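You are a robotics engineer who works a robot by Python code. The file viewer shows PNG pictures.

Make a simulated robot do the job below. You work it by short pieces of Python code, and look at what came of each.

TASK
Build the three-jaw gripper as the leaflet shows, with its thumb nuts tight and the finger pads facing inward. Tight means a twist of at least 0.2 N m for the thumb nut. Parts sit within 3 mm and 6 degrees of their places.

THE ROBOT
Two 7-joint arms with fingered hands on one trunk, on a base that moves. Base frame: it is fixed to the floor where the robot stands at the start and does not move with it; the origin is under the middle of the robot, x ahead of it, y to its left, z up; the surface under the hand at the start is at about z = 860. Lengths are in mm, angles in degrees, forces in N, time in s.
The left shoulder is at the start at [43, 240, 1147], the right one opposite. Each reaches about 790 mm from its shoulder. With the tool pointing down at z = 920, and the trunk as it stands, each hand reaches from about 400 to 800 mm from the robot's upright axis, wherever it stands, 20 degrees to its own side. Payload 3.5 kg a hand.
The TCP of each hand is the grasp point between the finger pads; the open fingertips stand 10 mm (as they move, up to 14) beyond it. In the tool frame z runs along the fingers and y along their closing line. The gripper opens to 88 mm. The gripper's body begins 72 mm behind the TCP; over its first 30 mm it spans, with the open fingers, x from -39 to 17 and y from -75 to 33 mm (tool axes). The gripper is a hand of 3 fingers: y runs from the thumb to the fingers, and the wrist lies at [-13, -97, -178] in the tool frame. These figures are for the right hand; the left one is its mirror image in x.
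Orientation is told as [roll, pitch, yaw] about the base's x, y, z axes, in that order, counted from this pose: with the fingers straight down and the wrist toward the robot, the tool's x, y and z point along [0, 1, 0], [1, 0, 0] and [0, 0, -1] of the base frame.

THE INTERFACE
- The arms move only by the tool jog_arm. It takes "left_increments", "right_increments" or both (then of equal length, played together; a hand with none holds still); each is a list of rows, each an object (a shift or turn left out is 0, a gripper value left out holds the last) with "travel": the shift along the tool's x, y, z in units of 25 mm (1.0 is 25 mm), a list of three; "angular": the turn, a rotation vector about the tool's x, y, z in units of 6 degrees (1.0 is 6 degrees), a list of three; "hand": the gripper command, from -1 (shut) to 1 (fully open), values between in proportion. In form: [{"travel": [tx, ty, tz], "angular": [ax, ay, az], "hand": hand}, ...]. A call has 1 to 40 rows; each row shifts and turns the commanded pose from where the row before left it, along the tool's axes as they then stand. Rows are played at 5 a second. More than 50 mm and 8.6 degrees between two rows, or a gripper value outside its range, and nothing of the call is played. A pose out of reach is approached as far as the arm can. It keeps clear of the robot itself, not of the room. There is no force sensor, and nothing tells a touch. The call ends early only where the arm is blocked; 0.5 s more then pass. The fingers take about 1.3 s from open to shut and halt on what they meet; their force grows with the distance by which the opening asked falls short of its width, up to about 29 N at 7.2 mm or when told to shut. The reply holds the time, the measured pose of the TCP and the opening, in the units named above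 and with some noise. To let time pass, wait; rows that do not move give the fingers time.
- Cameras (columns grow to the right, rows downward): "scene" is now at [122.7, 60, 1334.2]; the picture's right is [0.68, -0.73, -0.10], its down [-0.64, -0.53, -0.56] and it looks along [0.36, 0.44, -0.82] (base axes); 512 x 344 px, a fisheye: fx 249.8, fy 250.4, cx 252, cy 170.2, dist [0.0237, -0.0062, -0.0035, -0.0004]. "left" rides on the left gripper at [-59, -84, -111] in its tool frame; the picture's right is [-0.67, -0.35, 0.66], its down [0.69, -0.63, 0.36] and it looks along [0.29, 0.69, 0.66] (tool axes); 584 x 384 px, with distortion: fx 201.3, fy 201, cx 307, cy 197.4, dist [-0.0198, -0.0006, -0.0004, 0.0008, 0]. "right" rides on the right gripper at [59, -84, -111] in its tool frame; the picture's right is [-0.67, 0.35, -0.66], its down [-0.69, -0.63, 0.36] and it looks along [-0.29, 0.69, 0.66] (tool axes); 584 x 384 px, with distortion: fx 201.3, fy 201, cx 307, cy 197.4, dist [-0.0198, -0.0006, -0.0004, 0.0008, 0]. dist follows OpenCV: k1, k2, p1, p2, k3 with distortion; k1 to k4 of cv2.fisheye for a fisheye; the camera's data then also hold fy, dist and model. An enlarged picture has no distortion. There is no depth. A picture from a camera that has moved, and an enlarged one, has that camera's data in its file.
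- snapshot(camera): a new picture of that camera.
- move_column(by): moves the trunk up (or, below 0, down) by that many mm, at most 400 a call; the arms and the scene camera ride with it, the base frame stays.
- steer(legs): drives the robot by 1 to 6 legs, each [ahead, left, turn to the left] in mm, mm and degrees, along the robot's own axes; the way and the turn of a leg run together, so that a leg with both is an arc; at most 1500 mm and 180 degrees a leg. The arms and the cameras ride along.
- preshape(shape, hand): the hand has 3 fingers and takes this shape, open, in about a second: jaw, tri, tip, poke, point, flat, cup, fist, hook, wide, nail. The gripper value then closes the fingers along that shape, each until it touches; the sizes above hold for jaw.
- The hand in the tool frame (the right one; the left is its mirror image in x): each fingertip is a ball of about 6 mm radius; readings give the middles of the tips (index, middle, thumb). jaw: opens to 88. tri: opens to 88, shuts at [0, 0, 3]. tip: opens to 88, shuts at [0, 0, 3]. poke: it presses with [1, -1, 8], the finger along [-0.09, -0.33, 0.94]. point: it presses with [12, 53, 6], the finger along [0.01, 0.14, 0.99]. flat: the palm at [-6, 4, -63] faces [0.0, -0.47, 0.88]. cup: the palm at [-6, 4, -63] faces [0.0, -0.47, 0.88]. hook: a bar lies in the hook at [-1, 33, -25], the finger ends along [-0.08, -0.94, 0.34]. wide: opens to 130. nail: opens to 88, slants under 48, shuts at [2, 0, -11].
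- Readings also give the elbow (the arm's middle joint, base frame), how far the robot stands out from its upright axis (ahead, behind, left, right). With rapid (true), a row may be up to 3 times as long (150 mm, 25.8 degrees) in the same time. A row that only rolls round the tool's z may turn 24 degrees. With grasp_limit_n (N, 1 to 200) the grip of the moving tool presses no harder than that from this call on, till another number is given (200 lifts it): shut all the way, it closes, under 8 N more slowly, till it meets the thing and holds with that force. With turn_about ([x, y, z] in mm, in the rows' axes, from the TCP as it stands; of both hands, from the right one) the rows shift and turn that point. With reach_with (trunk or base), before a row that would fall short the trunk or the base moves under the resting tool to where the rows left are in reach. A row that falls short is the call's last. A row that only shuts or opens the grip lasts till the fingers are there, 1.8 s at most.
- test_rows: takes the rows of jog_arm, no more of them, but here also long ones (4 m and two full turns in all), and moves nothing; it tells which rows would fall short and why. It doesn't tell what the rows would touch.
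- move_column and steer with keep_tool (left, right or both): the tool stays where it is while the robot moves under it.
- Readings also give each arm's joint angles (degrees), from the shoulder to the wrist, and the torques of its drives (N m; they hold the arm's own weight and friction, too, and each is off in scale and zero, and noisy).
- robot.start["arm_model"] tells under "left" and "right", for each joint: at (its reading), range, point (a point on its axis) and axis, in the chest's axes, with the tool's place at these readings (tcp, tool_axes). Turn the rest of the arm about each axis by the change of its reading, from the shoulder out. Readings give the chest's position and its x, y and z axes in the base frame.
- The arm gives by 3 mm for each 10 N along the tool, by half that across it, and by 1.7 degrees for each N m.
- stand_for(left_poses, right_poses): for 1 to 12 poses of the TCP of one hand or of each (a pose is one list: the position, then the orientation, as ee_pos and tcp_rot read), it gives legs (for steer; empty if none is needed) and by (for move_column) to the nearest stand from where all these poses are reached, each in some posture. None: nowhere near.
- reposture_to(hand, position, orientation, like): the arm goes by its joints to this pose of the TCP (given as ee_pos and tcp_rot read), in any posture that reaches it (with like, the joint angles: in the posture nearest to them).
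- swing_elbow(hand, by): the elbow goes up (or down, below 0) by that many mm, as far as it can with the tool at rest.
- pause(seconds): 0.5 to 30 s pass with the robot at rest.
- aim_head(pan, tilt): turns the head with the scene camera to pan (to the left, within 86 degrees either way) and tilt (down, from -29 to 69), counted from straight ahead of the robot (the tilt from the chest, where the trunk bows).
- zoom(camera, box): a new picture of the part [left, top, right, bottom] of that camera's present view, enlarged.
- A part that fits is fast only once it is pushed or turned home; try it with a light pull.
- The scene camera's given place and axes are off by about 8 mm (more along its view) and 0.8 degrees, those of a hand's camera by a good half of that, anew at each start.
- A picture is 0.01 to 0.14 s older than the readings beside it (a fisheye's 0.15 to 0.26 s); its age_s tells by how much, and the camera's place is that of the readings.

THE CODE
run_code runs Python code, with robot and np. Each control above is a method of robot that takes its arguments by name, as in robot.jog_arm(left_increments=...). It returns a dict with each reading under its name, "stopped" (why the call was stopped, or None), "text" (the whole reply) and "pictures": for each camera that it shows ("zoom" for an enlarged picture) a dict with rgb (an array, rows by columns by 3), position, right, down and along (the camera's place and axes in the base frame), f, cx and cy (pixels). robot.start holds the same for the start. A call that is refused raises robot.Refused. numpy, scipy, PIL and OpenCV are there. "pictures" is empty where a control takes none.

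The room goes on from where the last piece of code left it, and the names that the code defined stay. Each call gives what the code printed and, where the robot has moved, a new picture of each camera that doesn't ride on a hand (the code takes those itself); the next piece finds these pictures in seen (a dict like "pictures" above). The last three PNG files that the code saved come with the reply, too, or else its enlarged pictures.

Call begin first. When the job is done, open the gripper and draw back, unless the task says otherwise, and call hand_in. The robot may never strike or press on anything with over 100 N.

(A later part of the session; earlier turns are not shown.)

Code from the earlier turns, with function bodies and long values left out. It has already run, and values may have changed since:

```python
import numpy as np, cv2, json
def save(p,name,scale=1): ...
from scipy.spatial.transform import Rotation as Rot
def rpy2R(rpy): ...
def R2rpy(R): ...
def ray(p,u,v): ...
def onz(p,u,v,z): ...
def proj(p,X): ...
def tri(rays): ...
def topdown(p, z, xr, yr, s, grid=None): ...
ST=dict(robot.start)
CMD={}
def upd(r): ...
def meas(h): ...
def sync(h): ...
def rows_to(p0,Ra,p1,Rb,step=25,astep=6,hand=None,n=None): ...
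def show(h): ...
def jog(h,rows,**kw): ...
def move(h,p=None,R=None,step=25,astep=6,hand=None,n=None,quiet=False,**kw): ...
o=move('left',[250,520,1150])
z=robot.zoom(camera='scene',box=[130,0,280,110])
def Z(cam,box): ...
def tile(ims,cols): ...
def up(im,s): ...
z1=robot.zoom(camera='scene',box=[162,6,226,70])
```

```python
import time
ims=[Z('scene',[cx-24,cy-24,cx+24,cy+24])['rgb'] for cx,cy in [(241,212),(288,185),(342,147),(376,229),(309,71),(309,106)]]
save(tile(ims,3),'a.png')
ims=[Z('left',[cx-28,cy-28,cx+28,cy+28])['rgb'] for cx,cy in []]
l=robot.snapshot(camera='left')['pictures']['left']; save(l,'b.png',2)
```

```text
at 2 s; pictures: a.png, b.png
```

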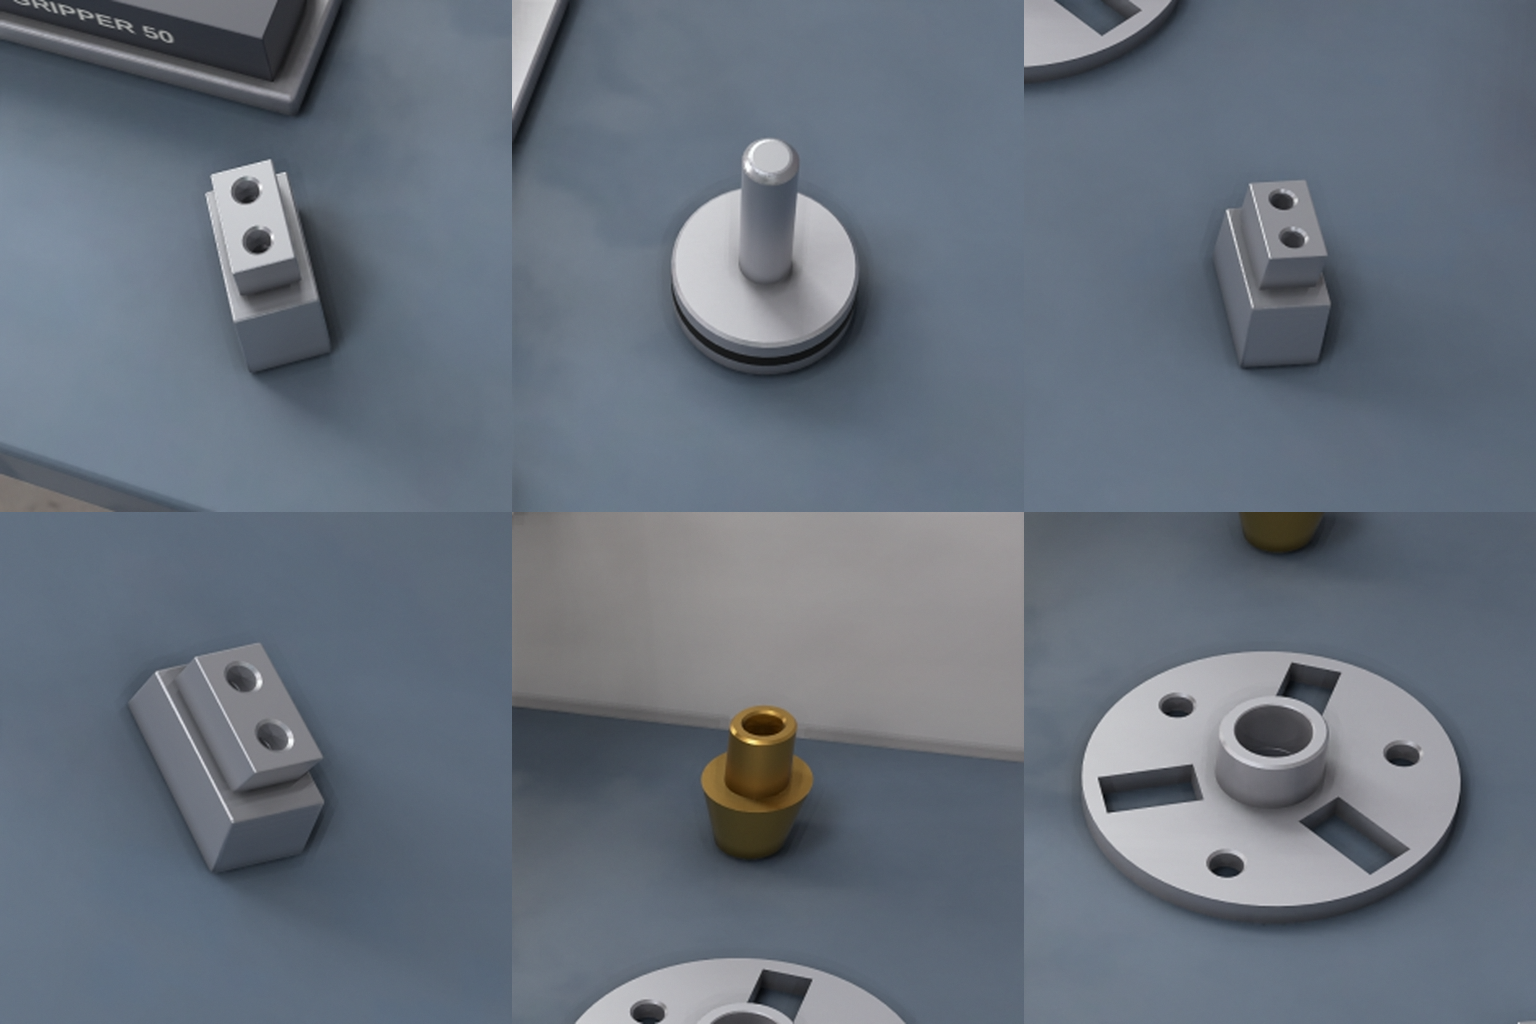

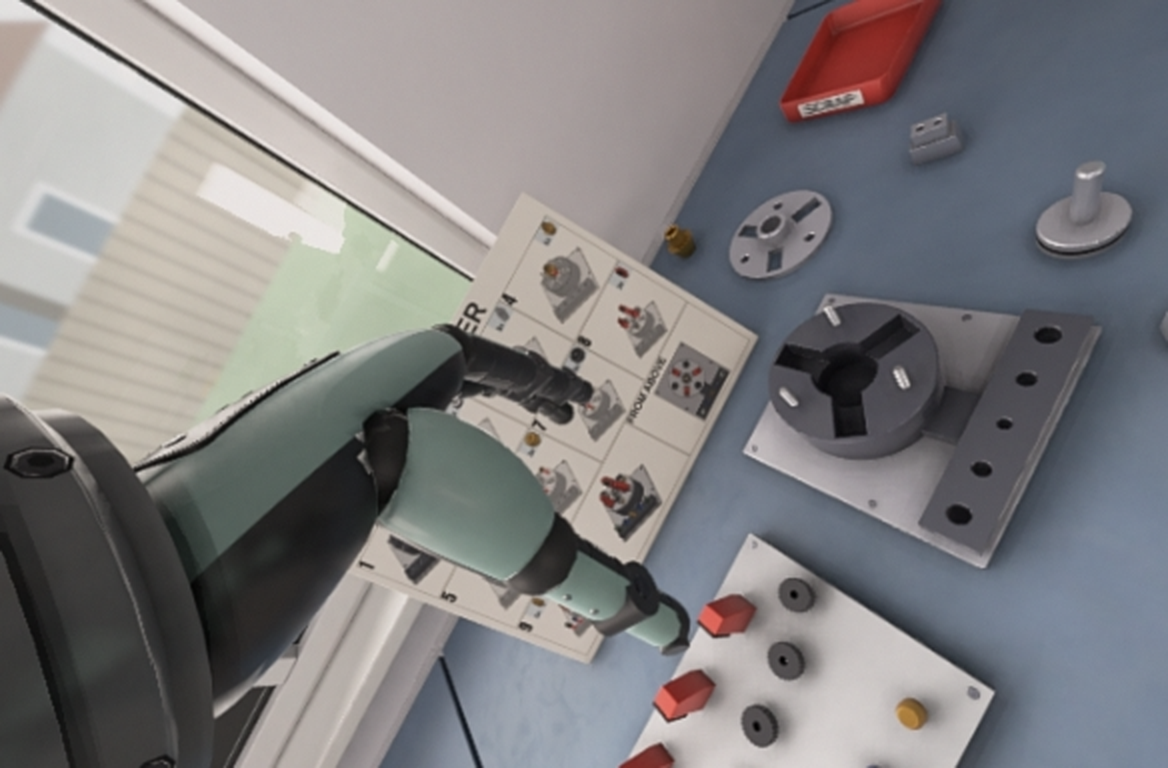

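```python
ims=[]
for pan,tilt in [(0,69),(85,60),(-80,60),(24,20)]:
    o=upd(robot.aim_head(pan=pan,tilt=tilt))
    ims.append(robot.snapshot(camera='scene')['pictures']['scene']['rgb'])
save(tile(ims,2),'a.png',1.5)
print(o['text'])
```

```text
time_s: 10.4
left_ee_pos: [248.5, 519.9, 1148.6]
left_tcp_rot: [-0.1, 0.1, 0.0]
left_finger_gap: 87.3
left_shape: jaw
left_fingertips: [[-5.8, 49.1, 1.9], [8.9, 50.2, 3.2], [-0.4, -50.0, 0.8]]
left_joint angles: [-33.1, 72.1, 87.1, 116.1, 142.3, -123.8, 48.3]
left_joint torques: [-1.91, 6.05, 3.95, -0.16, -0.03, 0.2, 0.1]
left_elbow: [-41.6, 528.6, 1115.6]
right_ee_pos: [342.3, 23.1, 1187.5]
right_tcp_rot: [-0.1, 0.2, 0.0]
right_finger_gap: 87.6
right_shape: jaw
right_fingertips: [[4.8, 48.5, 1.7], [-9.3, 50.0, 3.2], [0.0, -50.2, 1.3]]
right_joint angles: [134.0, 43.4, -70.5, 117.9, -122.6, 117.0, -114.6]
right_joint torques: [7.73, 2.69, 4.64, -3.6, -0.17, -0.12, 0.22]
right_elbow: [293.9, -272.8, 1372.6]
trunk travel left (down, up): [-225.0, 230.0]
robot x, y, heading: [0.6, 2.7, 0.0]
stands out: [406.0, 230.0, 602.0, 332.0]
chest position: [13.9, 3.0, 1147.9]
chest axes: [[0.99, -0.0003, -0.1413], [0.0, 1.0, -0.0018], [0.1413, 0.0017, 0.99]]
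head pan, tilt: [24.1, 19.9]
at 10 s; pictures: scene, a.png
```

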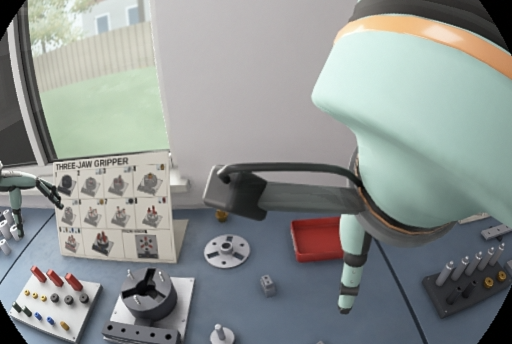

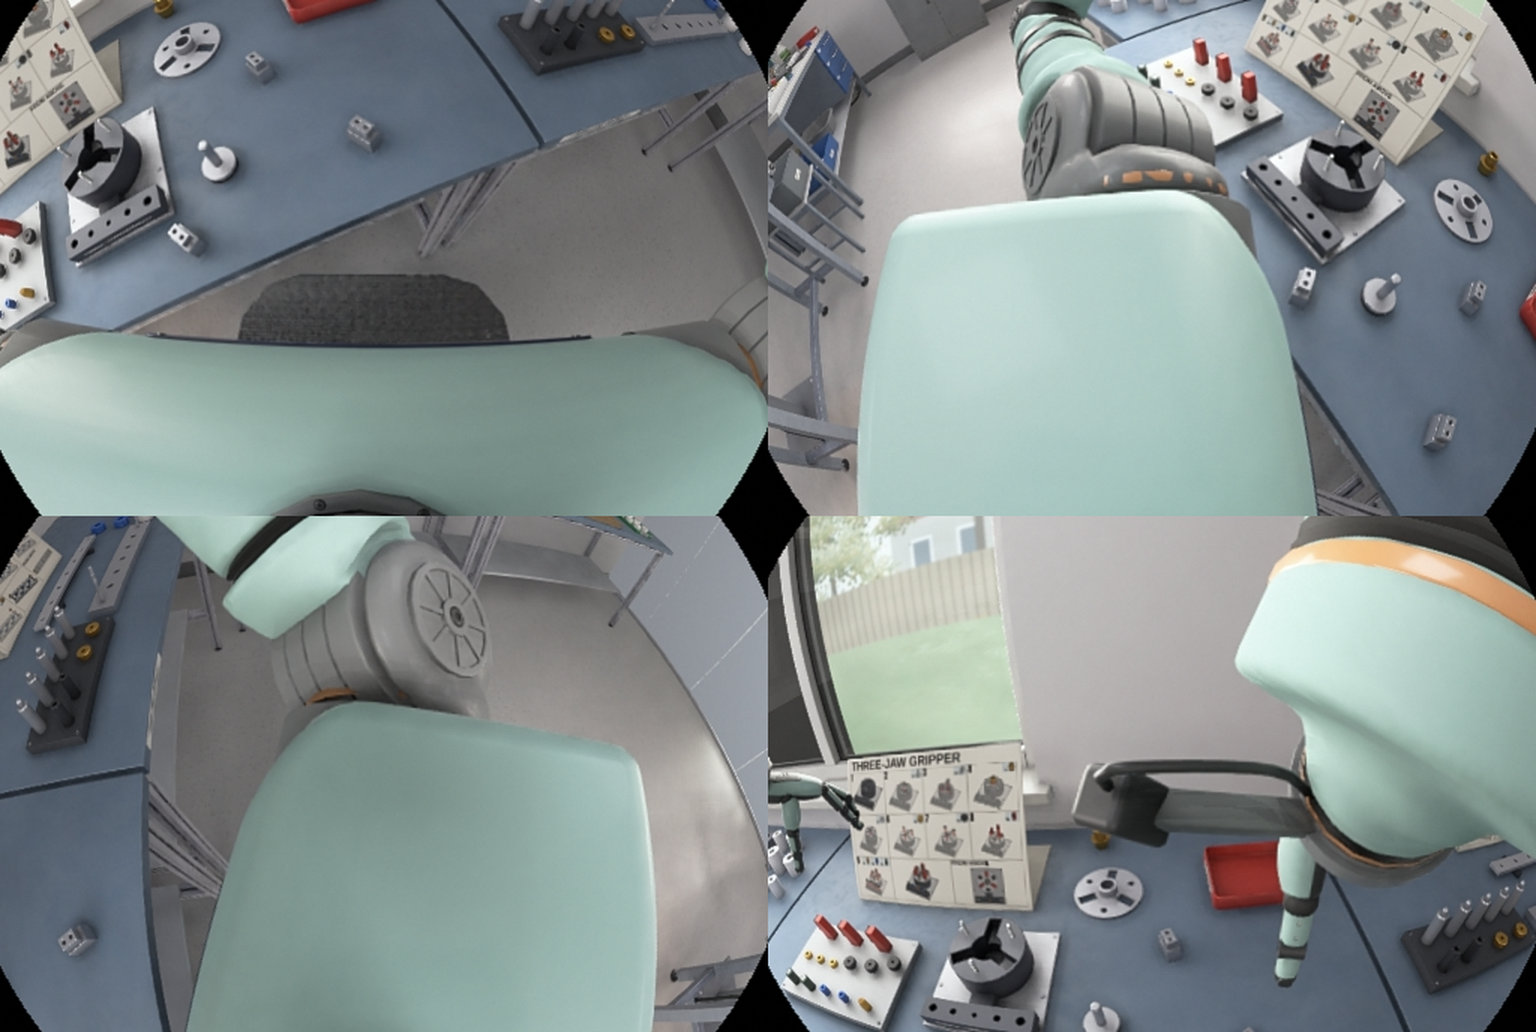

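```python
AM=robot.start['arm_model']
from scipy.optimize import least_squares
def rotm(ax,a):
    ax=ax/np.linalg.norm(ax); K=np.array([[0,-ax[2],ax[1]],[ax[2],0,-ax[0]],[-ax[1],ax[0],0]])
    return np.eye(3)+np.sin(a)*K+(1-np.cos(a))*K@K
AMn={h:{k:np.array(v,float) for k,v in AM[h].items()} for h in AM}
def fk_chest(h,q,full=False):
    m=AMn[h];R=np.eye(3);t=np.zeros(3);pts=[];axs=[]
    for i in range(7):
        pts.append(R@m['point'][i]+t);axs.append(R@m['axis'][i])
        Ri=rotm(m['axis'][i],np.radians(q[i]-m['at'][i])); ti=m['point'][i]-Ri@m['point'][i]
        t=R@ti+t;R=R@Ri
    p=R@m['tcp']+t;Rt=R@m['tool_axes'].T
    return (p,Rt,np.array(pts),np.array(axs)) if full else (p,Rt)
def chest():
    return np.array(ST['chest position'],float),np.array(ST['chest axes'],float).T
def fk(h,q,ch=None,full=False):
    c,C=chest() if ch is None else ch
    p,R,pts,axs=fk_chest(h,q,True)
    return (C@p+c,C@R,pts@C.T+c,axs@C.T) if full else (C@p+c,C@R)
def jac(h,q,ch=None):
    p,R,pts,axs=fk(h,q,ch,True)
    return p,R,np.vstack([np.cross(axs,p-pts).T,axs.T]),pts
def ik(h,p,R,q0,ch=None,it=100,center=0.02,margin=3):
    lo=AMn[h]['range'][:,0]+margin;hi=AMn[h]['range'][:,1]-margin
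    q=np.clip(np.array(q0,float),lo,hi);W=np.diag([1,1,1,300,300,300.])
    for i in range(it):
        pp,RR,J,_=jac(h,q,ch)
        e=W@np.r_[p-pp,Rot.from_matrix(R@RR.T).as_rotvec()];J=W@J
        free=np.ones(7,bool)
        for k in range(3):
            Jf=J*free
            Ji=Jf.T@np.linalg.inv(Jf@Jf.T+np.eye(6)*25)
            g=-center*((q-(lo+hi)/2)/((hi-lo)/2))**3*free*(i<it-15)
            dq=np.degrees(Ji@e+(np.eye(7)-Ji@Jf)@g*3)
            bad=((q+dq<lo)|(q+dq>hi))&free
            if not bad.any(): break
            free&=~bad
        dq*=min(1,15/np.abs(dq).max()) if np.abs(dq).max()>0 else 1
        q=np.clip(q+dq,lo,hi)
    pp,RR=fk(h,q,ch)
    return q,np.linalg.norm(pp-p)+300*np.linalg.norm(Rot.from_matrix(R@RR.T).as_rotvec())
for h in ['left','right']:
    p,R,pts,axs=fk(h,ST[h+'_joint angles'],None,True); print(p,R2rpy(R),ST[h+'_ee_pos'],pts[3])
# yaw reach at points relative to the robot
def Rz(yaw): return rpy2R([0,0,yaw])
for h,sg in [('right',-1),('left',1)]:
    for P in [(490,0,950),(540,0,950),(490,sg*100,950),(400,0,920),(450,0,920),(400,sg*300,900),(780,sg*150,900)]:
        q=np.array([20,30,0,90,0,0,0.]) 
        best=None
        rng=np.random.default_rng(0)
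        ok=[]
        for yaw in range(-180,180,15):
            good=False
            for k in range(4):
                qq,e=ik(h,np.array(P,float),Rz(yaw),ST[h+'_joint angles'] if k==0 else rng.uniform(AMn[h]['range'][:,0],AMn[h]['range'][:,1]),it=40)
                if e<1: good=True;break
            ok.append('#' if good else '.')
        print(h,P,''.join(ok[:12]),''.join(ok[12:]))
```

```text
[ 246.53463381  519.53737466 1150.62016581] [-0.04187053  0.05138766  0.00710374] [248.5, 519.9, 1148.6] [ -44.60437547  529.07987191 1116.97528452]
[ 339.52152391   22.11846645 1188.6346183 ] [-0.02158209  0.15107567  0.02932196] [342.3, 23.1, 1187.5] [ 295.9256203  -272.984441   1369.96751284]
right (490, 0, 950) .########### #####...#.##
right (540, 0, 950) .....####### #######.###.
right (490, -100, 950) .########### ####..#.###.
right (400, 0, 920) .########### ###.#...##..
right (450, 0, 920) .########### ####....##.#
right (400, -300, 900) ####.....#.. ..#....#....
right (780, -150, 900) ............ ............
left (490, 0, 950) ...#####.... ......#....#
left (540, 0, 950) ...#.#####.. .....#......
left (490, 100, 950) ...#..#..... #..#..#....#
left (400, 0, 920) .....##..... .....#....#.
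left (450, 0, 920) .....##..... .....#....#.
left (400, 300, 900) #.#######.#. ...........#
left (780, 150, 900) ............ ............
at 10 s; pictures: none, as the robot has not moved
```

```python
def ik(h,p,R,q0,ch=None,margin=3,w=0.0,qref=None):
    lo=AMn[h]['range'][:,0]+margin;hi=AMn[h]['range'][:,1]-margin
    ch=chest() if ch is None else ch
    q0=np.clip(np.array(q0,float),lo+.01,hi-.01); qr=q0 if qref is None else np.array(qref,float)
    W=np.array([1,1,1,300,300,300.]);w=max(w,1e-3)
    def f(q):
        pp,RR=fk(h,q,ch); return np.r_[W*np.r_[pp-p,Rot.from_matrix(RR@R.T).as_rotvec()],w*(q-qr)]
    def J(q):
        return np.vstack([W[:,None]*jac(h,q,ch)[2]*np.pi/180,w*np.eye(7)])
    s=least_squares(f,q0,J,bounds=(lo,hi),max_nfev=60)
    return s.x,np.linalg.norm(s.fun[:6])
t0=time.time()
rng=np.random.default_rng(0)
h='right'
for P in [(490,0,950)]:
    for yaw in range(-120,181,30):
        sols=[]
        for k in range(14):
            qq,e=ik(h,np.array(P,float),Rz(yaw),rng.uniform(AMn[h]['range'][:,0],AMn[h]['range'][:,1]),w=0.01,qref=[40,40,0,80,0,0,0])
            if e<1 and not any(np.abs(qq-s).max()<25 for s in sols): sols.append(qq)
        for s in sols: print(yaw,np.round(s),np.round(fk(h,s,None,True)[2][3]))
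print(time.time()-t0)
```

```text
-120 [ 121.    3. -127.   49.  -83.  125.  -54.] [ 338.  -99. 1231.]
-90 [ 105.   13.  -88.   67.  151. -150. -137.] [ 368. -163. 1182.]
-90 [ 129.    5. -129.   66.  -82.  104.  -61.] [ 323.  -96. 1274.]
-60 [ 131.   13. -122.   84.  135.  -91.  169.] [ 327. -129. 1299.]
-60 [ 129.   14. -119.   84. -102.   94.  -65.] [ 332. -136. 1293.]
-30 [ 48. -20. -18.  97.  72. 157. 157.] [232. -97. 937.]
-30 [ 120.   26. -107.   99.  106.  -93.  157.] [ 356. -207. 1273.]
-30 [ 134.   19. -124.   99. -109.   71.  -69.] [ 321. -156. 1325.]
-30 [  48.  -20.  -18.   97.   28. -157.  112.] [232. -97. 937.]
-30 [  83.   23.  -65.   99.  161.  151. -133.] [ 369. -246. 1094.]
0 [  76.   30.  -60.  108.   81. -123.  124.] [ 358. -293. 1073.]
0 [ 43. -20. -13. 106. 102. 136. 145.] [ 216. -104.  921.]
0 [  43.  -20.  -13.  106.   25. -136.   68.] [ 216. -104.  921.]
0 [  54.    7.  -32.  107.   66. -148.  108.] [ 295. -216.  950.]
30 [  63.   29.  -44.  110.   75. -108.   76.] [ 330. -311. 1015.]
30 [ 43. -20.  -4. 108. 123. 134. 118.] [ 219. -108.  921.]
30 [ 120.   42. -113.  110. -131.   45. -107.] [ 344. -287. 1289.]
30 [ 88.  44. -76. 111.  77. -77.  85.] [ 357. -340. 1152.]
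60 [ 136.   30. -141.  103. -118.   -8. -104.] [ 318. -219. 1347.]
60 [ 108.   48. -102.  104. -102.   35. -165.] [ 348. -333. 1241.]
60 [  70.   39.  -51.  104. -136.   81.  169.] [ 338. -346. 1063.]
60 [ 135.   31. -140.  103.   49.    6.   80.] [ 320. -225. 1344.]
60 [ 73.  41. -56. 104.  90. -76.  35.] [ 342. -352. 1083.]
90 [ 108.   45. -104.   91.  -55.   41.  122.] [ 355. -318. 1237.]
90 [ 68.  32. -43.  91. 111. -92.  -2.] [ 341. -319. 1044.]
90 [ 92.  45. -80.  91. 127. -57. -19.] [ 356. -341. 1169.]
90 [ 84.  43. -69.  91. -95.  67. 131.] [ 354. -343. 1131.]
120 [  73.   25.  -42.   74.  132. -112.  -27.] [ 356. -278. 1057.]
120 [102.  37. -96.  75. -57.  73.  80.] [ 369. -288. 1203.]
120 [ 120.   30. -128.   74. -161.  -65.  -86.] [ 356. -232. 1274.]
150 [123. -20. 144.  56.  31. 137. -28.] [ 302.  -35. 1198.]
150 [103.  26. -96.  57. -67. 103.  40.] [ 375. -229. 1190.]
150 [ 115.   22. -122.   57. -161.  -96.  -91.] [ 366. -197. 1234.]
180 [119. -19. 144.  41.   8. 149. -54.] [ 311.  -45. 1184.]
180 [ 111.   12. -115.   41. -161. -125.  -97.] [ 364. -153. 1200.]
180 [ 108.   13. -107.   41.  -78.  127.   -3.] [ 367. -161. 1191.]
3.662142276763916
at 10 s; pictures: none, as the robot has not moved
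```

```python
o=upd(robot.steer(legs=[[0,0,24],[-10,235,0]]))
print(o['text'])
sync('left');sync('right')
o=upd(robot.aim_head(pan=0,tilt=45))
```

```text
time_s: 13.8
left_ee_pos: [-102.3, 782.2, 1147.1]
left_tcp_rot: [-0.3, 0.1, 24.9]
left_finger_gap: 87.3
left_shape: jaw
left_fingertips: [[-5.8, 49.1, 1.9], [8.9, 50.2, 3.2], [-0.4, -50.0, 0.8]]
left_joint angles: [-33.0, 72.1, 87.1, 116.0, 142.3, -123.8, 48.2]
left_joint torques: [-2.36, 6.18, 4.11, -0.04, 0.1, 0.26, 0.13]
left_elbow: [-369.5, 663.1, 1117.5]
right_ee_pos: [191.5, 372.5, 1186.4]
right_tcp_rot: [-0.3, 0.2, 25.0]
right_finger_gap: 87.7
right_shape: jaw
right_fingertips: [[4.8, 48.5, 1.7], [-9.3, 50.0, 3.2], [0.0, -50.2, 1.3]]
right_joint angles: [134.1, 43.3, -70.5, 117.8, -122.6, 117.0, -114.6]
right_joint torques: [7.41, 3.06, 4.56, -3.43, -0.15, -0.16, 0.24]
right_elbow: [277.3, 82.6, 1370.3]
trunk travel left (down, up): [-225.0, 230.0]
robot x, y, heading: [-107.4, 203.4, 25.1]
stands out: [406.0, 259.0, 604.0, 329.0]
chest position: [-95.9, 215.2, 1147.6]
chest axes: [[0.8971, 0.4186, -0.1414], [-0.4233, 0.906, -0.0037], [0.1265, 0.0631, 0.99]]
head pan, tilt: [24.1, 19.9]
at 15 s; pictures: scene
```

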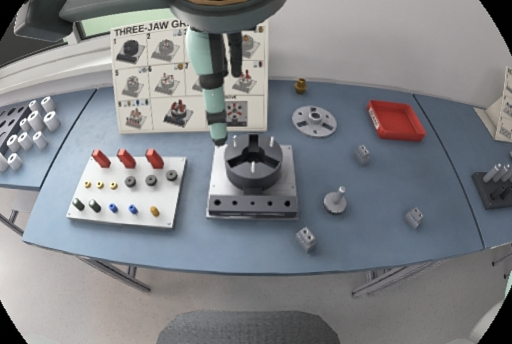

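```python
WO=np.array([-107.4,203.4,0.]); WR=Rot.from_euler('z',25.1,degrees=True).as_matrix()
def toW(p): return WR.T@(np.array(p,float)-WO)
def toB(p): return WR@np.array(p,float)+WO
def meas(h): return toW(ST[h+'_ee_pos']), WR.T@rpy2R(ST[h+'_tcp_rot'])
def chest(): return toW(ST['chest position']),WR.T@np.array(ST['chest axes'],float).T
def camW(p):
    q=dict(p); q['position']=toW(p['position'])
    for k in ['right','down','along']: q[k]=WR.T@np.array(p[k])
    return q
def snap(c): return camW(robot.snapshot(camera=c)['pictures'][c])
def Z(cam,box): return camW(robot.zoom(camera=cam,box=[float(b) for b in box])['pictures']['zoom'])
def show(h):
    p,R=meas(h)
    print(h,'pos',np.round(p,1),'rot',np.round(R2rpy(R),1),'gap',ST[h+'_finger_gap'],'q',np.round(ST[h+'_joint angles']).astype(int).tolist(),'t',ST['time_s'])
def repost(h,p,R,like=None):
    kw={} if like is None else {'like':[float(x) for x in like]}
    o=upd(robot.reposture_to(hand=h,position=toB(p).tolist(),orientation=R2rpy(WR@R).tolist(),**kw))
    if o['stopped']: print('STOPPED',o['stopped']); sync(h)
    else: CMD[h]=(np.array(p,float),R.copy())
    show(h); return o
sync('left');sync('right')
np.set_printoptions(suppress=True,precision=2,linewidth=170)
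qA=[63,29,-44,110,75,-108,76]
pr=np.array([380,-200,1150.]);pl=np.array([380,230,1150.])
qr,e=ik('right',pr,Rz(30),qA,w=0.01);print(qr,e,fk('right',qr,None,True)[2][3])
for q0 in [qA,[63,29,44,110,-75,108,-76],[63,29,44,110,75,-108,76],ST['left_joint angles']]:
    ql,e=ik('left',pl,Rz(-30),q0,w=0.01);print(ql,e,fk('left',ql,None,True)[2][3])
```

```text
[  68.36   78.89  -14.78  132.5   131.11 -110.5    76.85] 0.0026511458535918315 [ 226.56 -495.04 1181.83]
[  58.85   80.34   -4.69  131.1   133.61 -112.64   72.15] 0.0032791792210521854 [ 207.9   507.28 1166.13]
[ 167.    101.52 -133.35  133.84  -93.36   67.41 -169.  ] 6.079383562706846 [ 111.5   500.13 1305.79]
[  58.28   72.99   -0.42  131.06  137.09 -124.19   79.33] 0.0029250929184711197 [ 230.61  494.71 1140.11]
[-44.27 116.71  82.17 125.52 128.82 -74.09  47.32] 0.0021171908964969298 [ 116.01  502.56 1279.  ]
at 15 s; pictures: none, as the robot has not moved
```

```python
repost('right',[380,-230,1170],Rz(30),like=[60,72,0,131,135,-120,78])
repost('left',[380,260,1170],Rz(-30),like=[60,72,0,131,135,-120,78])
print(ST['text'])
```

```text
right pos [ 380.3 -229.7 1170. ] rot [-0.1  0.  30.3] gap 87.7 q [71, 92, -17, 128, 136, -100, 63] t 20.2
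left pos [ 380.6  258.9 1169.8] rot [ -0.1   0.1 -30. ] gap 87.3 q [57, 95, -4, 126, 139, -101, 58] t 23.6
time_s: 23.6
left_ee_pos: [127.4, 599.3, 1169.8]
left_tcp_rot: [-0.1, 0.1, -4.9]
left_finger_gap: 87.3
left_shape: jaw
left_fingertips: [[-5.8, 49.1, 1.9], [8.9, 50.2, 3.2], [-0.4, -50.0, 0.8]]
left_joint angles: [57.3, 94.9, -4.1, 126.2, 138.7, -100.9, 57.9]
left_joint torques: [5.06, 4.71, 3.88, -1.97, -0.07, 0.18, 0.12]
left_elbow: [-186.5, 741.7, 1206.2]
right_ee_pos: [333.2, 155.2, 1169.8]
right_tcp_rot: [-0.1, 0.0, 55.4]
right_finger_gap: 87.7
right_shape: jaw
right_fingertips: [[4.8, 48.5, 1.7], [-9.3, 50.0, 3.2], [0.0, -50.2, 1.3]]
right_joint angles: [71.7, 93.0, -17.8, 128.6, 136.7, -99.7, 63.0]
right_joint torques: [5.77, 4.03, 4.54, -2.6, 0.04, 0.2, 0.24]
right_elbow: [267.6, -186.5, 1217.8]
trunk travel left (down, up): [-219.0, 235.0]
robot x, y, heading: [-107.3, 203.2, 25.1]
stands out: [442.0, 259.0, 588.0, 579.0]
chest position: [-91.3, 212.0, 1140.2]
chest axes: [[0.8958, 0.4184, -0.1502], [-0.4232, 0.906, -0.0001], [0.136, 0.0636, 0.9887]]
head pan, tilt: [0.0, 45.0]
at 24 s; pictures: scene
```

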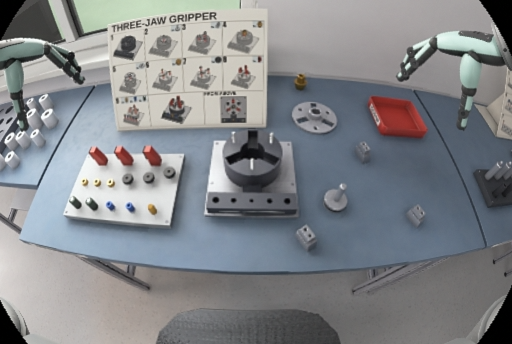

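```python
S=snap('scene')
zA=Z('scene',[55,110,195,250]);zB=Z('scene',[190,110,310,230]);zC=Z('scene',[270,60,440,260])
save(topdown(S,860,(230,860),(-480,480),1.3,50),'a.png')
save(zB,'b.png',2)
L=snap('left');Rr=snap('right')
save(tile([L['rgb'],Rr['rgb']],2),'c.png',1.3)
print(S['position'])
```

```text
[ 157.1     0.62 1329.1 ]
at 24 s; pictures: a.png, b.png, c.png
```

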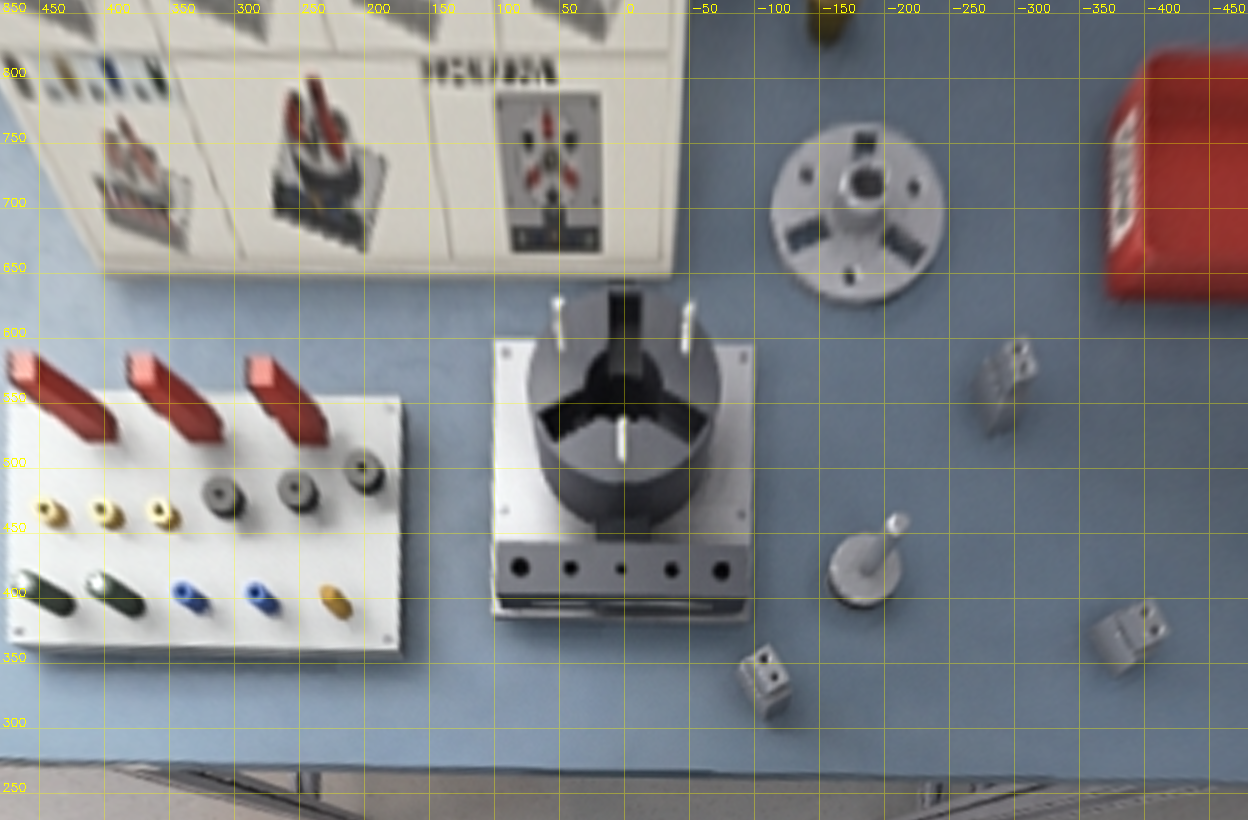

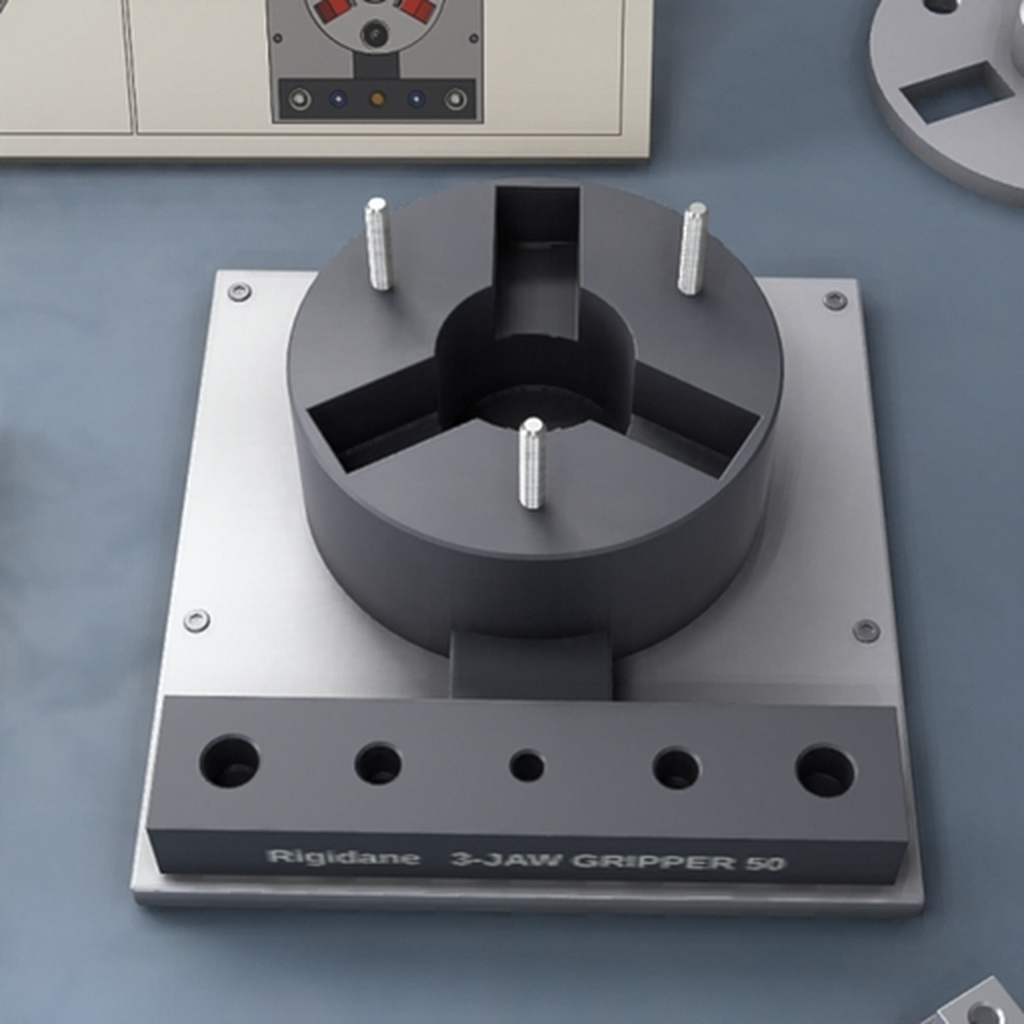

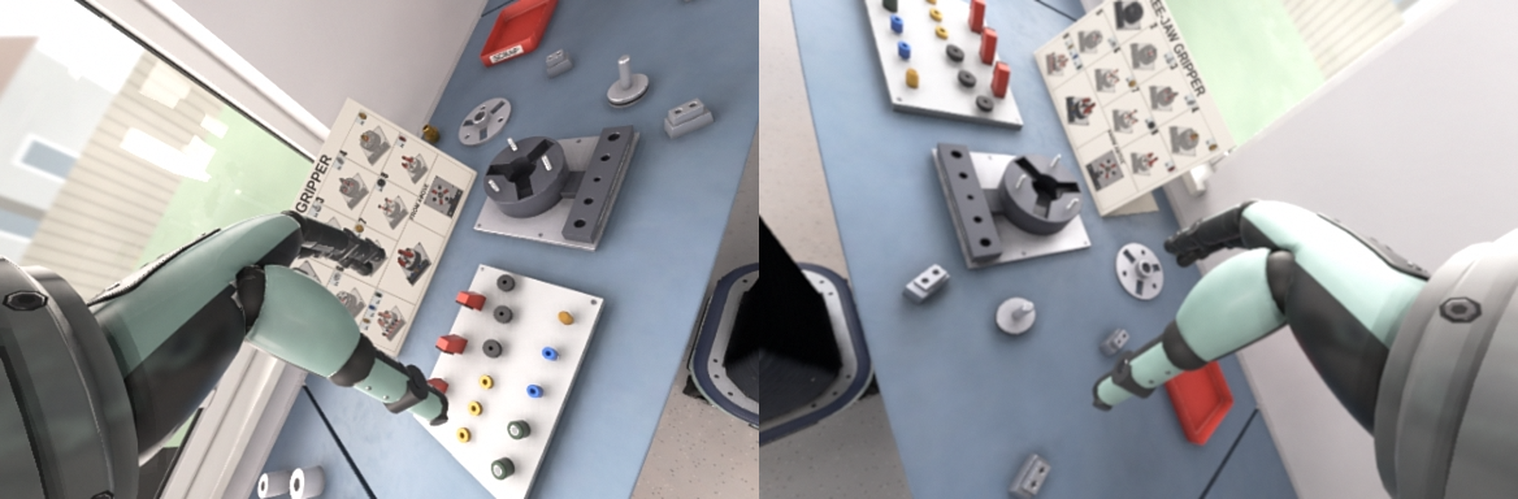

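```python
# camera corrections (in camera axes): dp [mm], rotvec [rad]
CAL={c:np.zeros(6) for c in ['left','right','scene']}
def corr(p,c,cal=None):
    cal=CAL[c] if cal is None else cal
    raw=p.get('raw',None) or {k:np.array(p[k],float) for k in ['position','right','down','along']}
    M=np.stack([raw['right'],raw['down'],raw['along']],1)
    U,_,Vt=np.linalg.svd(M);M=U@Vt
    q=dict(p);q['raw']=raw;q['cam']=c
    q['position']=raw['position']+M@cal[:3]
    M2=M@Rot.from_rotvec(cal[3:6]).as_matrix()
    q['right'],q['down'],q['along']=M2.T
    return q
def snap(c): return corr(camW(robot.snapshot(camera=c)['pictures'][c]),c)
def Z(c,box): return corr(camW(robot.zoom(camera=c,box=[float(b) for b in box])['pictures']['zoom']),c)
def zoomat(c,X,rad,base=None):
    b=snap(c) if base is None else base
    X=np.array(X,float)
    d=X-b['position'];d/=np.linalg.norm(d)
    a=np.cross(d,[0,0,1.]) if abs(d[2])<.999 else np.array([0,1.,0]);a/=np.linalg.norm(a);e=np.cross(d,a)
    th=np.linspace(0,2*np.pi,16,endpoint=False)
    uv=proj(b,X+rad*(np.outer(np.cos(th),a)+np.outer(np.sin(th),e)))
    lo=uv.min(0);hi=uv.max(0);H,Wd=b['rgb'].shape[:2]
    box=[max(0,lo[0]),max(0,lo[1]),min(Wd,hi[0]),min(H,hi[1])]
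    if box[2]-box[0]<4 or box[3]-box[1]<4: return None
    return Z(c,box)
def virt(p,X,rad,n=512,upv=(0,0,1.)):
    X=np.array(X,float);d=X-p['position'];D=np.linalg.norm(d);d/=D
    r=np.cross(d,upv);r/=np.linalg.norm(r);dn=np.cross(d,r)
    f=n/2*D/rad;c=(n-1)/2
    q={'position':p['position'],'right':r,'down':dn,'along':d,'f':f,'cx':c,'cy':c,'src':p}
    u,v=np.meshgrid(np.arange(n),np.arange(n))
    P=p['position']+((u.ravel()-c)/f)[:,None]*r+((v.ravel()-c)/f)[:,None]*dn+d
    uv=proj(p,P).astype(np.float32)
    q['rgb']=cv2.remap(p['rgb'],uv[:,0].reshape(n,n),uv[:,1].reshape(n,n),cv2.INTER_CUBIC)
    return q
def look(c,X,rad,n=512,base=None):
    z=zoomat(c,X,rad*1.15,base)
    if z is None: return {'rgb':np.zeros((n,n,3),np.uint8)}
    return virt(z,X,rad,n)
VV=[look(c,[460,0,910],130,640) for c in ['left','scene','right']]
save(tile([v['rgb'] for v in VV],3),'a.png')
for v in VV: print(v['src']['rgb'].shape,v['src']['f'])
```

```text
(385, 584, 3) 478.5
(512, 512, 3) 860.7
(385, 584, 3) 486.6
at 24 s; pictures: a.png
```

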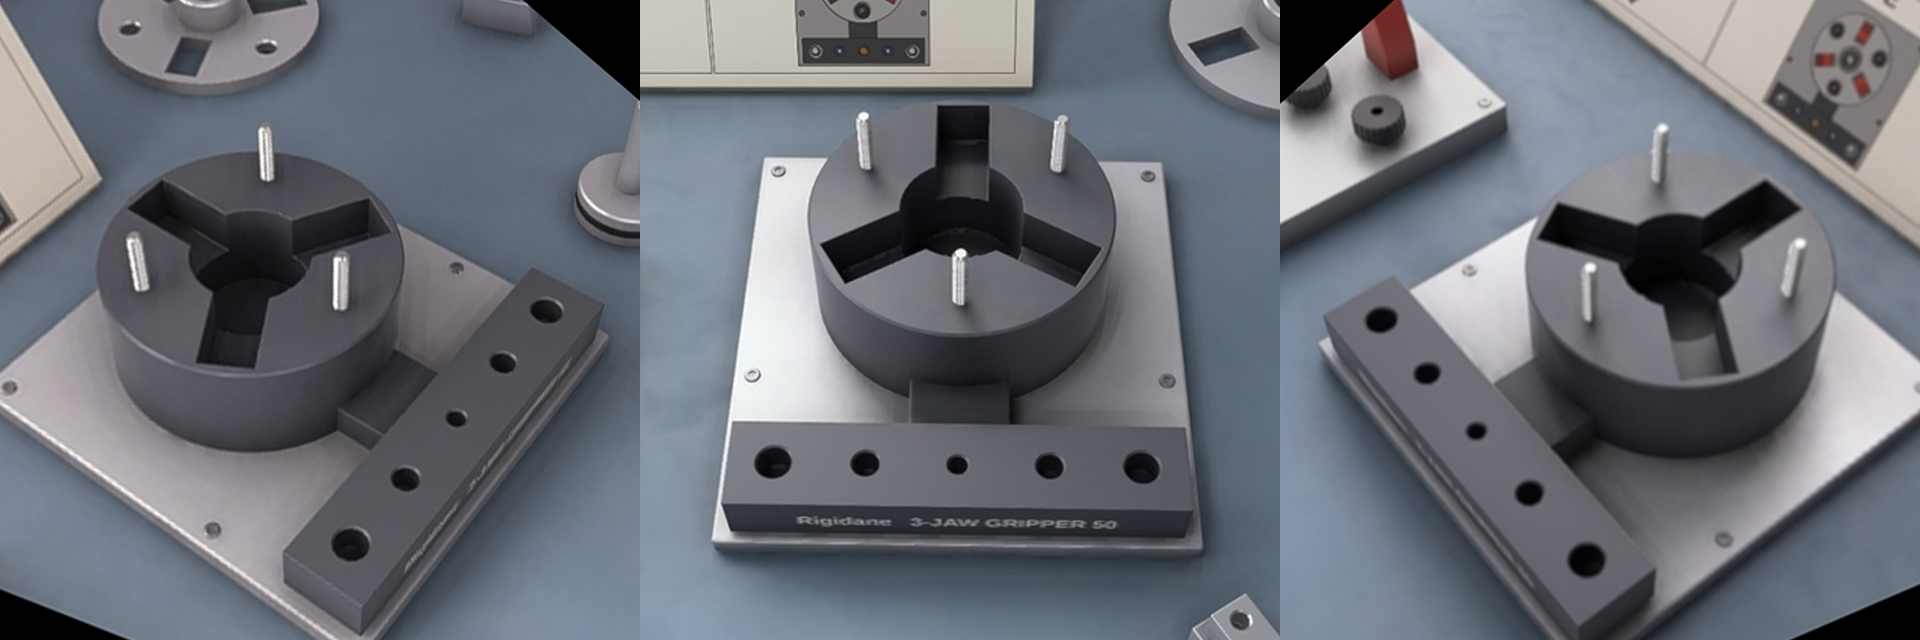

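```python
def T3(V,pts,offs=None):
    rs=[]
    for i,(v,p) in enumerate(zip(V,pts)):
        if p is None: continue
        rs.append(ray(v,p[0]-i*v['rgb'].shape[1],p[1]))
    X,r=tri(rs); return X,np.round(r,2)
F={}
for k,pts in {'H0':[(350,545),(773,461),(1381,319)],'H1':[(405,479),(864,463),(1427,372)],'H2':[(456,418),(957,464),(1476,431)],'H3':[(503,362),(1049,466),(1529,493)],'H4':[(547,311),(1141,467),(1586,560)],
 'Sf':[(341,256),(961,254),(1590,268)],'Sl':[(134,238),(863,117),(1662,128)],'Sr':[(265,127),(1062,120),(1800,243)],
 'Sfb':[(340,307),(960,303),(1590,318)],'Pl':[(212,529),(752,375),(1469,271)],'Pr':[(457,268),(1167,381),(1723,539)],'Plb':[(10,387),(778,171),None]}.items():
    X,r=T3(VV,pts);F[k]=X;print(k,X,r)
```

```text
H0 [397.75  70.35 895.83] [2.39 4.57 2.67]
H1 [397.03  35.06 895.81] [2.45 4.42 2.51]
H2 [396.26  -0.73 895.59] [2.44 4.65 2.67]
H3 [395.48 -36.15 895.43] [2.5  4.54 2.51]
H4 [394.66 -71.45 895.27] [2.91 4.79 2.41]
Sf [453.78  -2.05 952.72] [2.61 4.88 2.62]
Sl [523.58  37.27 953.96] [3.52 5.55 2.52]
Sr [522.53 -43.51 953.19] [3.52 5.45 2.38]
Sfb [453.57  -1.97 922.61] [2.28 4.69 2.74]
Pl [452.06  85.89 873.23] [2.31 5.13 3.19]
Pr [448.62 -89.65 872.22] [3.41 5.25 2.38]
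Plb [559.25  85.71 885.02] [3.92 3.92]
at 24 s; pictures: none, as the robot has not moved
```

```python
move('right',[420,-70,1030],Rz(45),step=30)
t0=time.time()
b=snap('right')
ims=[]
for k in ['H0','H1','H2','H3','H4','Pl','Pr','Sf']:
    z=zoomat('right',F[k],18,b)
    X=F[k]
    ims.append(topdown(z,X[2],(X[0]-16,X[0]+16),(X[1]-16,X[1]+16),10)[:320,:320])
print(time.time()-t0)
save(tile(ims,4),'a.png'); save(b,'b.png',1.5)
```

```text
right pos [ 420.3  -71.2 1031. ] rot [ 0.1  0.  44.9] gap 87.7 q [71, 55, -42, 130, 100, -97, 69] t 26.1
4.58115553855896
at 26 s; pictures: scene, a.png, b.png
```

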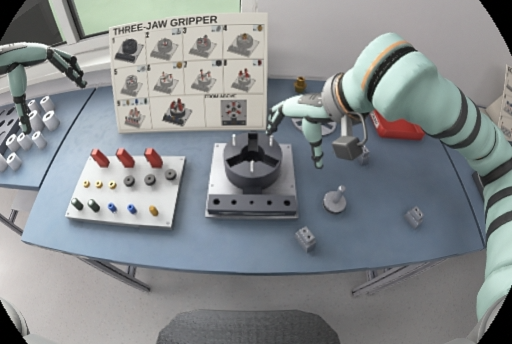

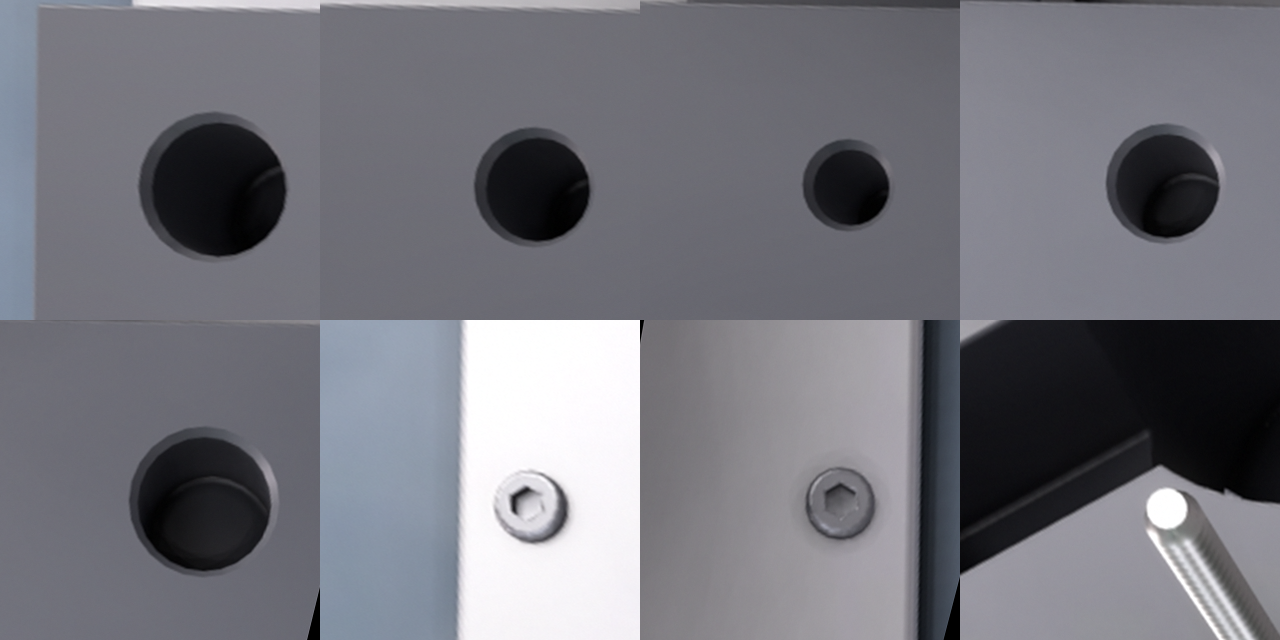

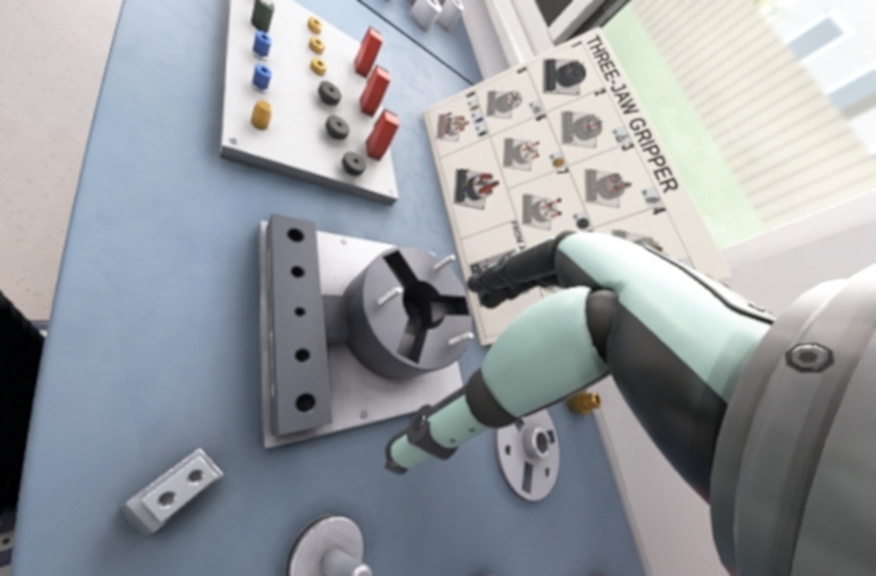

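```python
from scipy import ndimage as ndi
def circfit(P,R=None,c0=None):
    c0=P.mean(0) if c0 is None else c0
    if R is None:
        s=least_squares(lambda x:np.hypot(*(P-x[:2]).T)-x[2],[c0[0],c0[1],np.hypot(*(P-c0).T).mean()],loss='cauchy',f_scale=0.08)
        return s.x[:2],s.x[2],s.fun
    s=least_squares(lambda x:np.hypot(*(P-x[:2]).T)-R,c0,loss='cauchy',f_scale=0.08)
    return s.x,R,s.fun
def sample(p,P,gray=True):
    im=p['rgb'].astype(np.float32)
    if gray: im=im.mean(2)
    sh=P.shape[:-1]
    uv=proj(p,P.reshape(-1,3)).astype(np.float32)
    return cv2.remap(im,uv[:,0].reshape(sh),uv[:,1].reshape(sh),cv2.INTER_LINEAR,borderMode=cv2.BORDER_REPLICATE)
def holefind(z,X,R,search=9):
    s=10;w=R+search
    im=topdown(z,X[2],(X[0]-w,X[0]+w),(X[1]-w,X[1]+w),s).astype(np.float32).mean(2)
    n=int(2*(R+2)*s)|1;yy,xx=np.mgrid[:n,:n]-n//2
    t=(np.hypot(xx,yy)>(R-0.6)*s).astype(np.float32)
    m=cv2.matchTemplate(im,t,cv2.TM_CCOEFF_NORMED);_,sc,_,loc=cv2.minMaxLoc(m)
    c=np.array([X[0]+w-(loc[1]+n//2)/s,X[1]+w-(loc[0]+n//2)/s])
    th=np.linspace(0,2*np.pi,72,endpoint=False);rr=np.arange(R+2.2,R-2,-0.05)
    for it in range(2):
        P=np.stack([c[0]+np.outer(np.cos(th),rr),c[1]+np.outer(np.sin(th),rr),np.full((72,len(rr)),X[2])],-1)
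        I=ndi.gaussian_filter1d(sample(z,P),1.5,axis=1)
        G=np.abs(np.gradient(I,axis=1));pts=[]
        for i in range(72):
            g=G[i];bg=I[i,:10].mean()
            idx=np.where(np.abs(I[i]-bg)>0.06*bg)[0]
            if len(idx)==0 or idx[0]<10: continue
            j=idx[0]
            lo=max(j-4,1);j=lo+np.argmax(g[lo:j+5])
            pts.append(P[i,j,:2])
        if len(pts)<20: return None
        c,r,res=circfit(np.array(pts),None,c)
    good=np.mean(np.abs(res)<0.15)*len(pts)/72
    return np.r_[c,X[2]],r,good,sc
HR={'H0':7.5,'H1':6,'H2':4.6,'H3':6,'H4':7.5}
for k in HR:
    z=zoomat('right',F[k],18,b); print(k,holefind(z,F[k],HR[k]),z['position'],z['along']*100)
for i in range(4):
    s=snap('right');print(s['position'],s['along']*100)
for i in range(4):
    upd(robot.pause(seconds=0.5));s=snap('right');print(s['position'],s['along']*100,ST['right_ee_pos'],ST['right_tcp_rot'],ST['right_joint angles'])
```

```text
H0 (array([395.12,  65.11, 895.83]), np.float64(7.420312095101185), np.float64(0.875), 0.9531151652336121) [ 319.36  -92.18 1142.1 ] [ 69.39  28.81 -65.99]
H1 (array([394.38,  29.77, 895.81]), np.float64(5.918065377836463), np.float64(0.875), 0.9471610188484192) [ 319.36  -92.18 1142.1 ] [ 69.39  28.81 -65.99]
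H2 (array([393.79,  -5.54, 895.59]), np.float64(4.586871177683003), np.float64(0.8194444444444444), 0.9369824528694153) [ 319.36  -92.18 1142.1 ] [ 69.39  28.81 -65.99]
H3 (array([393.15, -40.69, 895.43]), np.float64(5.992720199697702), np.float64(0.7916666666666666), 0.9512109160423279) [ 319.36  -92.18 1142.1 ] [ 69.39  28.81 -65.99]
H4 (array([392.53, -75.81, 895.27]), np.float64(7.484747573413683), np.float64(0.8888888888888888), 0.9556389451026917) [ 319.36  -92.18 1142.1 ] [ 69.39  28.81 -65.99]
[ 319.36  -92.18 1142.1 ] [ 69.39  28.81 -65.99]
[ 319.36  -92.18 1142.1 ] [ 69.39  28.81 -65.99]
[ 319.36  -92.18 1142.1 ] [ 69.39  28.81 -65.99]
[ 319.36  -92.18 1142.1 ] [ 69.39  28.81 -65.99]
[ 319.18  -92.31 1142.2 ] [ 69.43  28.82 -65.94] [303.3, 317.2, 1031.1] [0.0, -0.1, 70.0] [71.4, 55.4, -41.6, 129.7, 99.8, -97.2, 68.8]
[ 319.09  -92.27 1142.2 ] [ 69.43  28.82 -65.94] [303.3, 317.1, 1031.1] [0.0, -0.1, 70.0] [71.4, 55.4, -41.6, 129.7, 99.8, -97.2, 68.8]
[ 319.09  -92.27 1142.2 ] [ 69.43  28.82 -65.95] [303.3, 317.1, 1031.1] [0.0, -0.1, 70.0] [71.4, 55.4, -41.6, 129.7, 99.8, -97.2, 68.8]
[ 319.09  -92.27 1142.2 ] [ 69.43  28.82 -65.95] [303.3, 317.1, 1031.1] [0.0, -0.1, 70.0] [71.4, 55.4, -41.6, 129.7, 99.8, -97.2, 68.8]
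at 28 s; pictures: scene, 064_zoom.png, 065_zoom.png, 066_zoom.png
```

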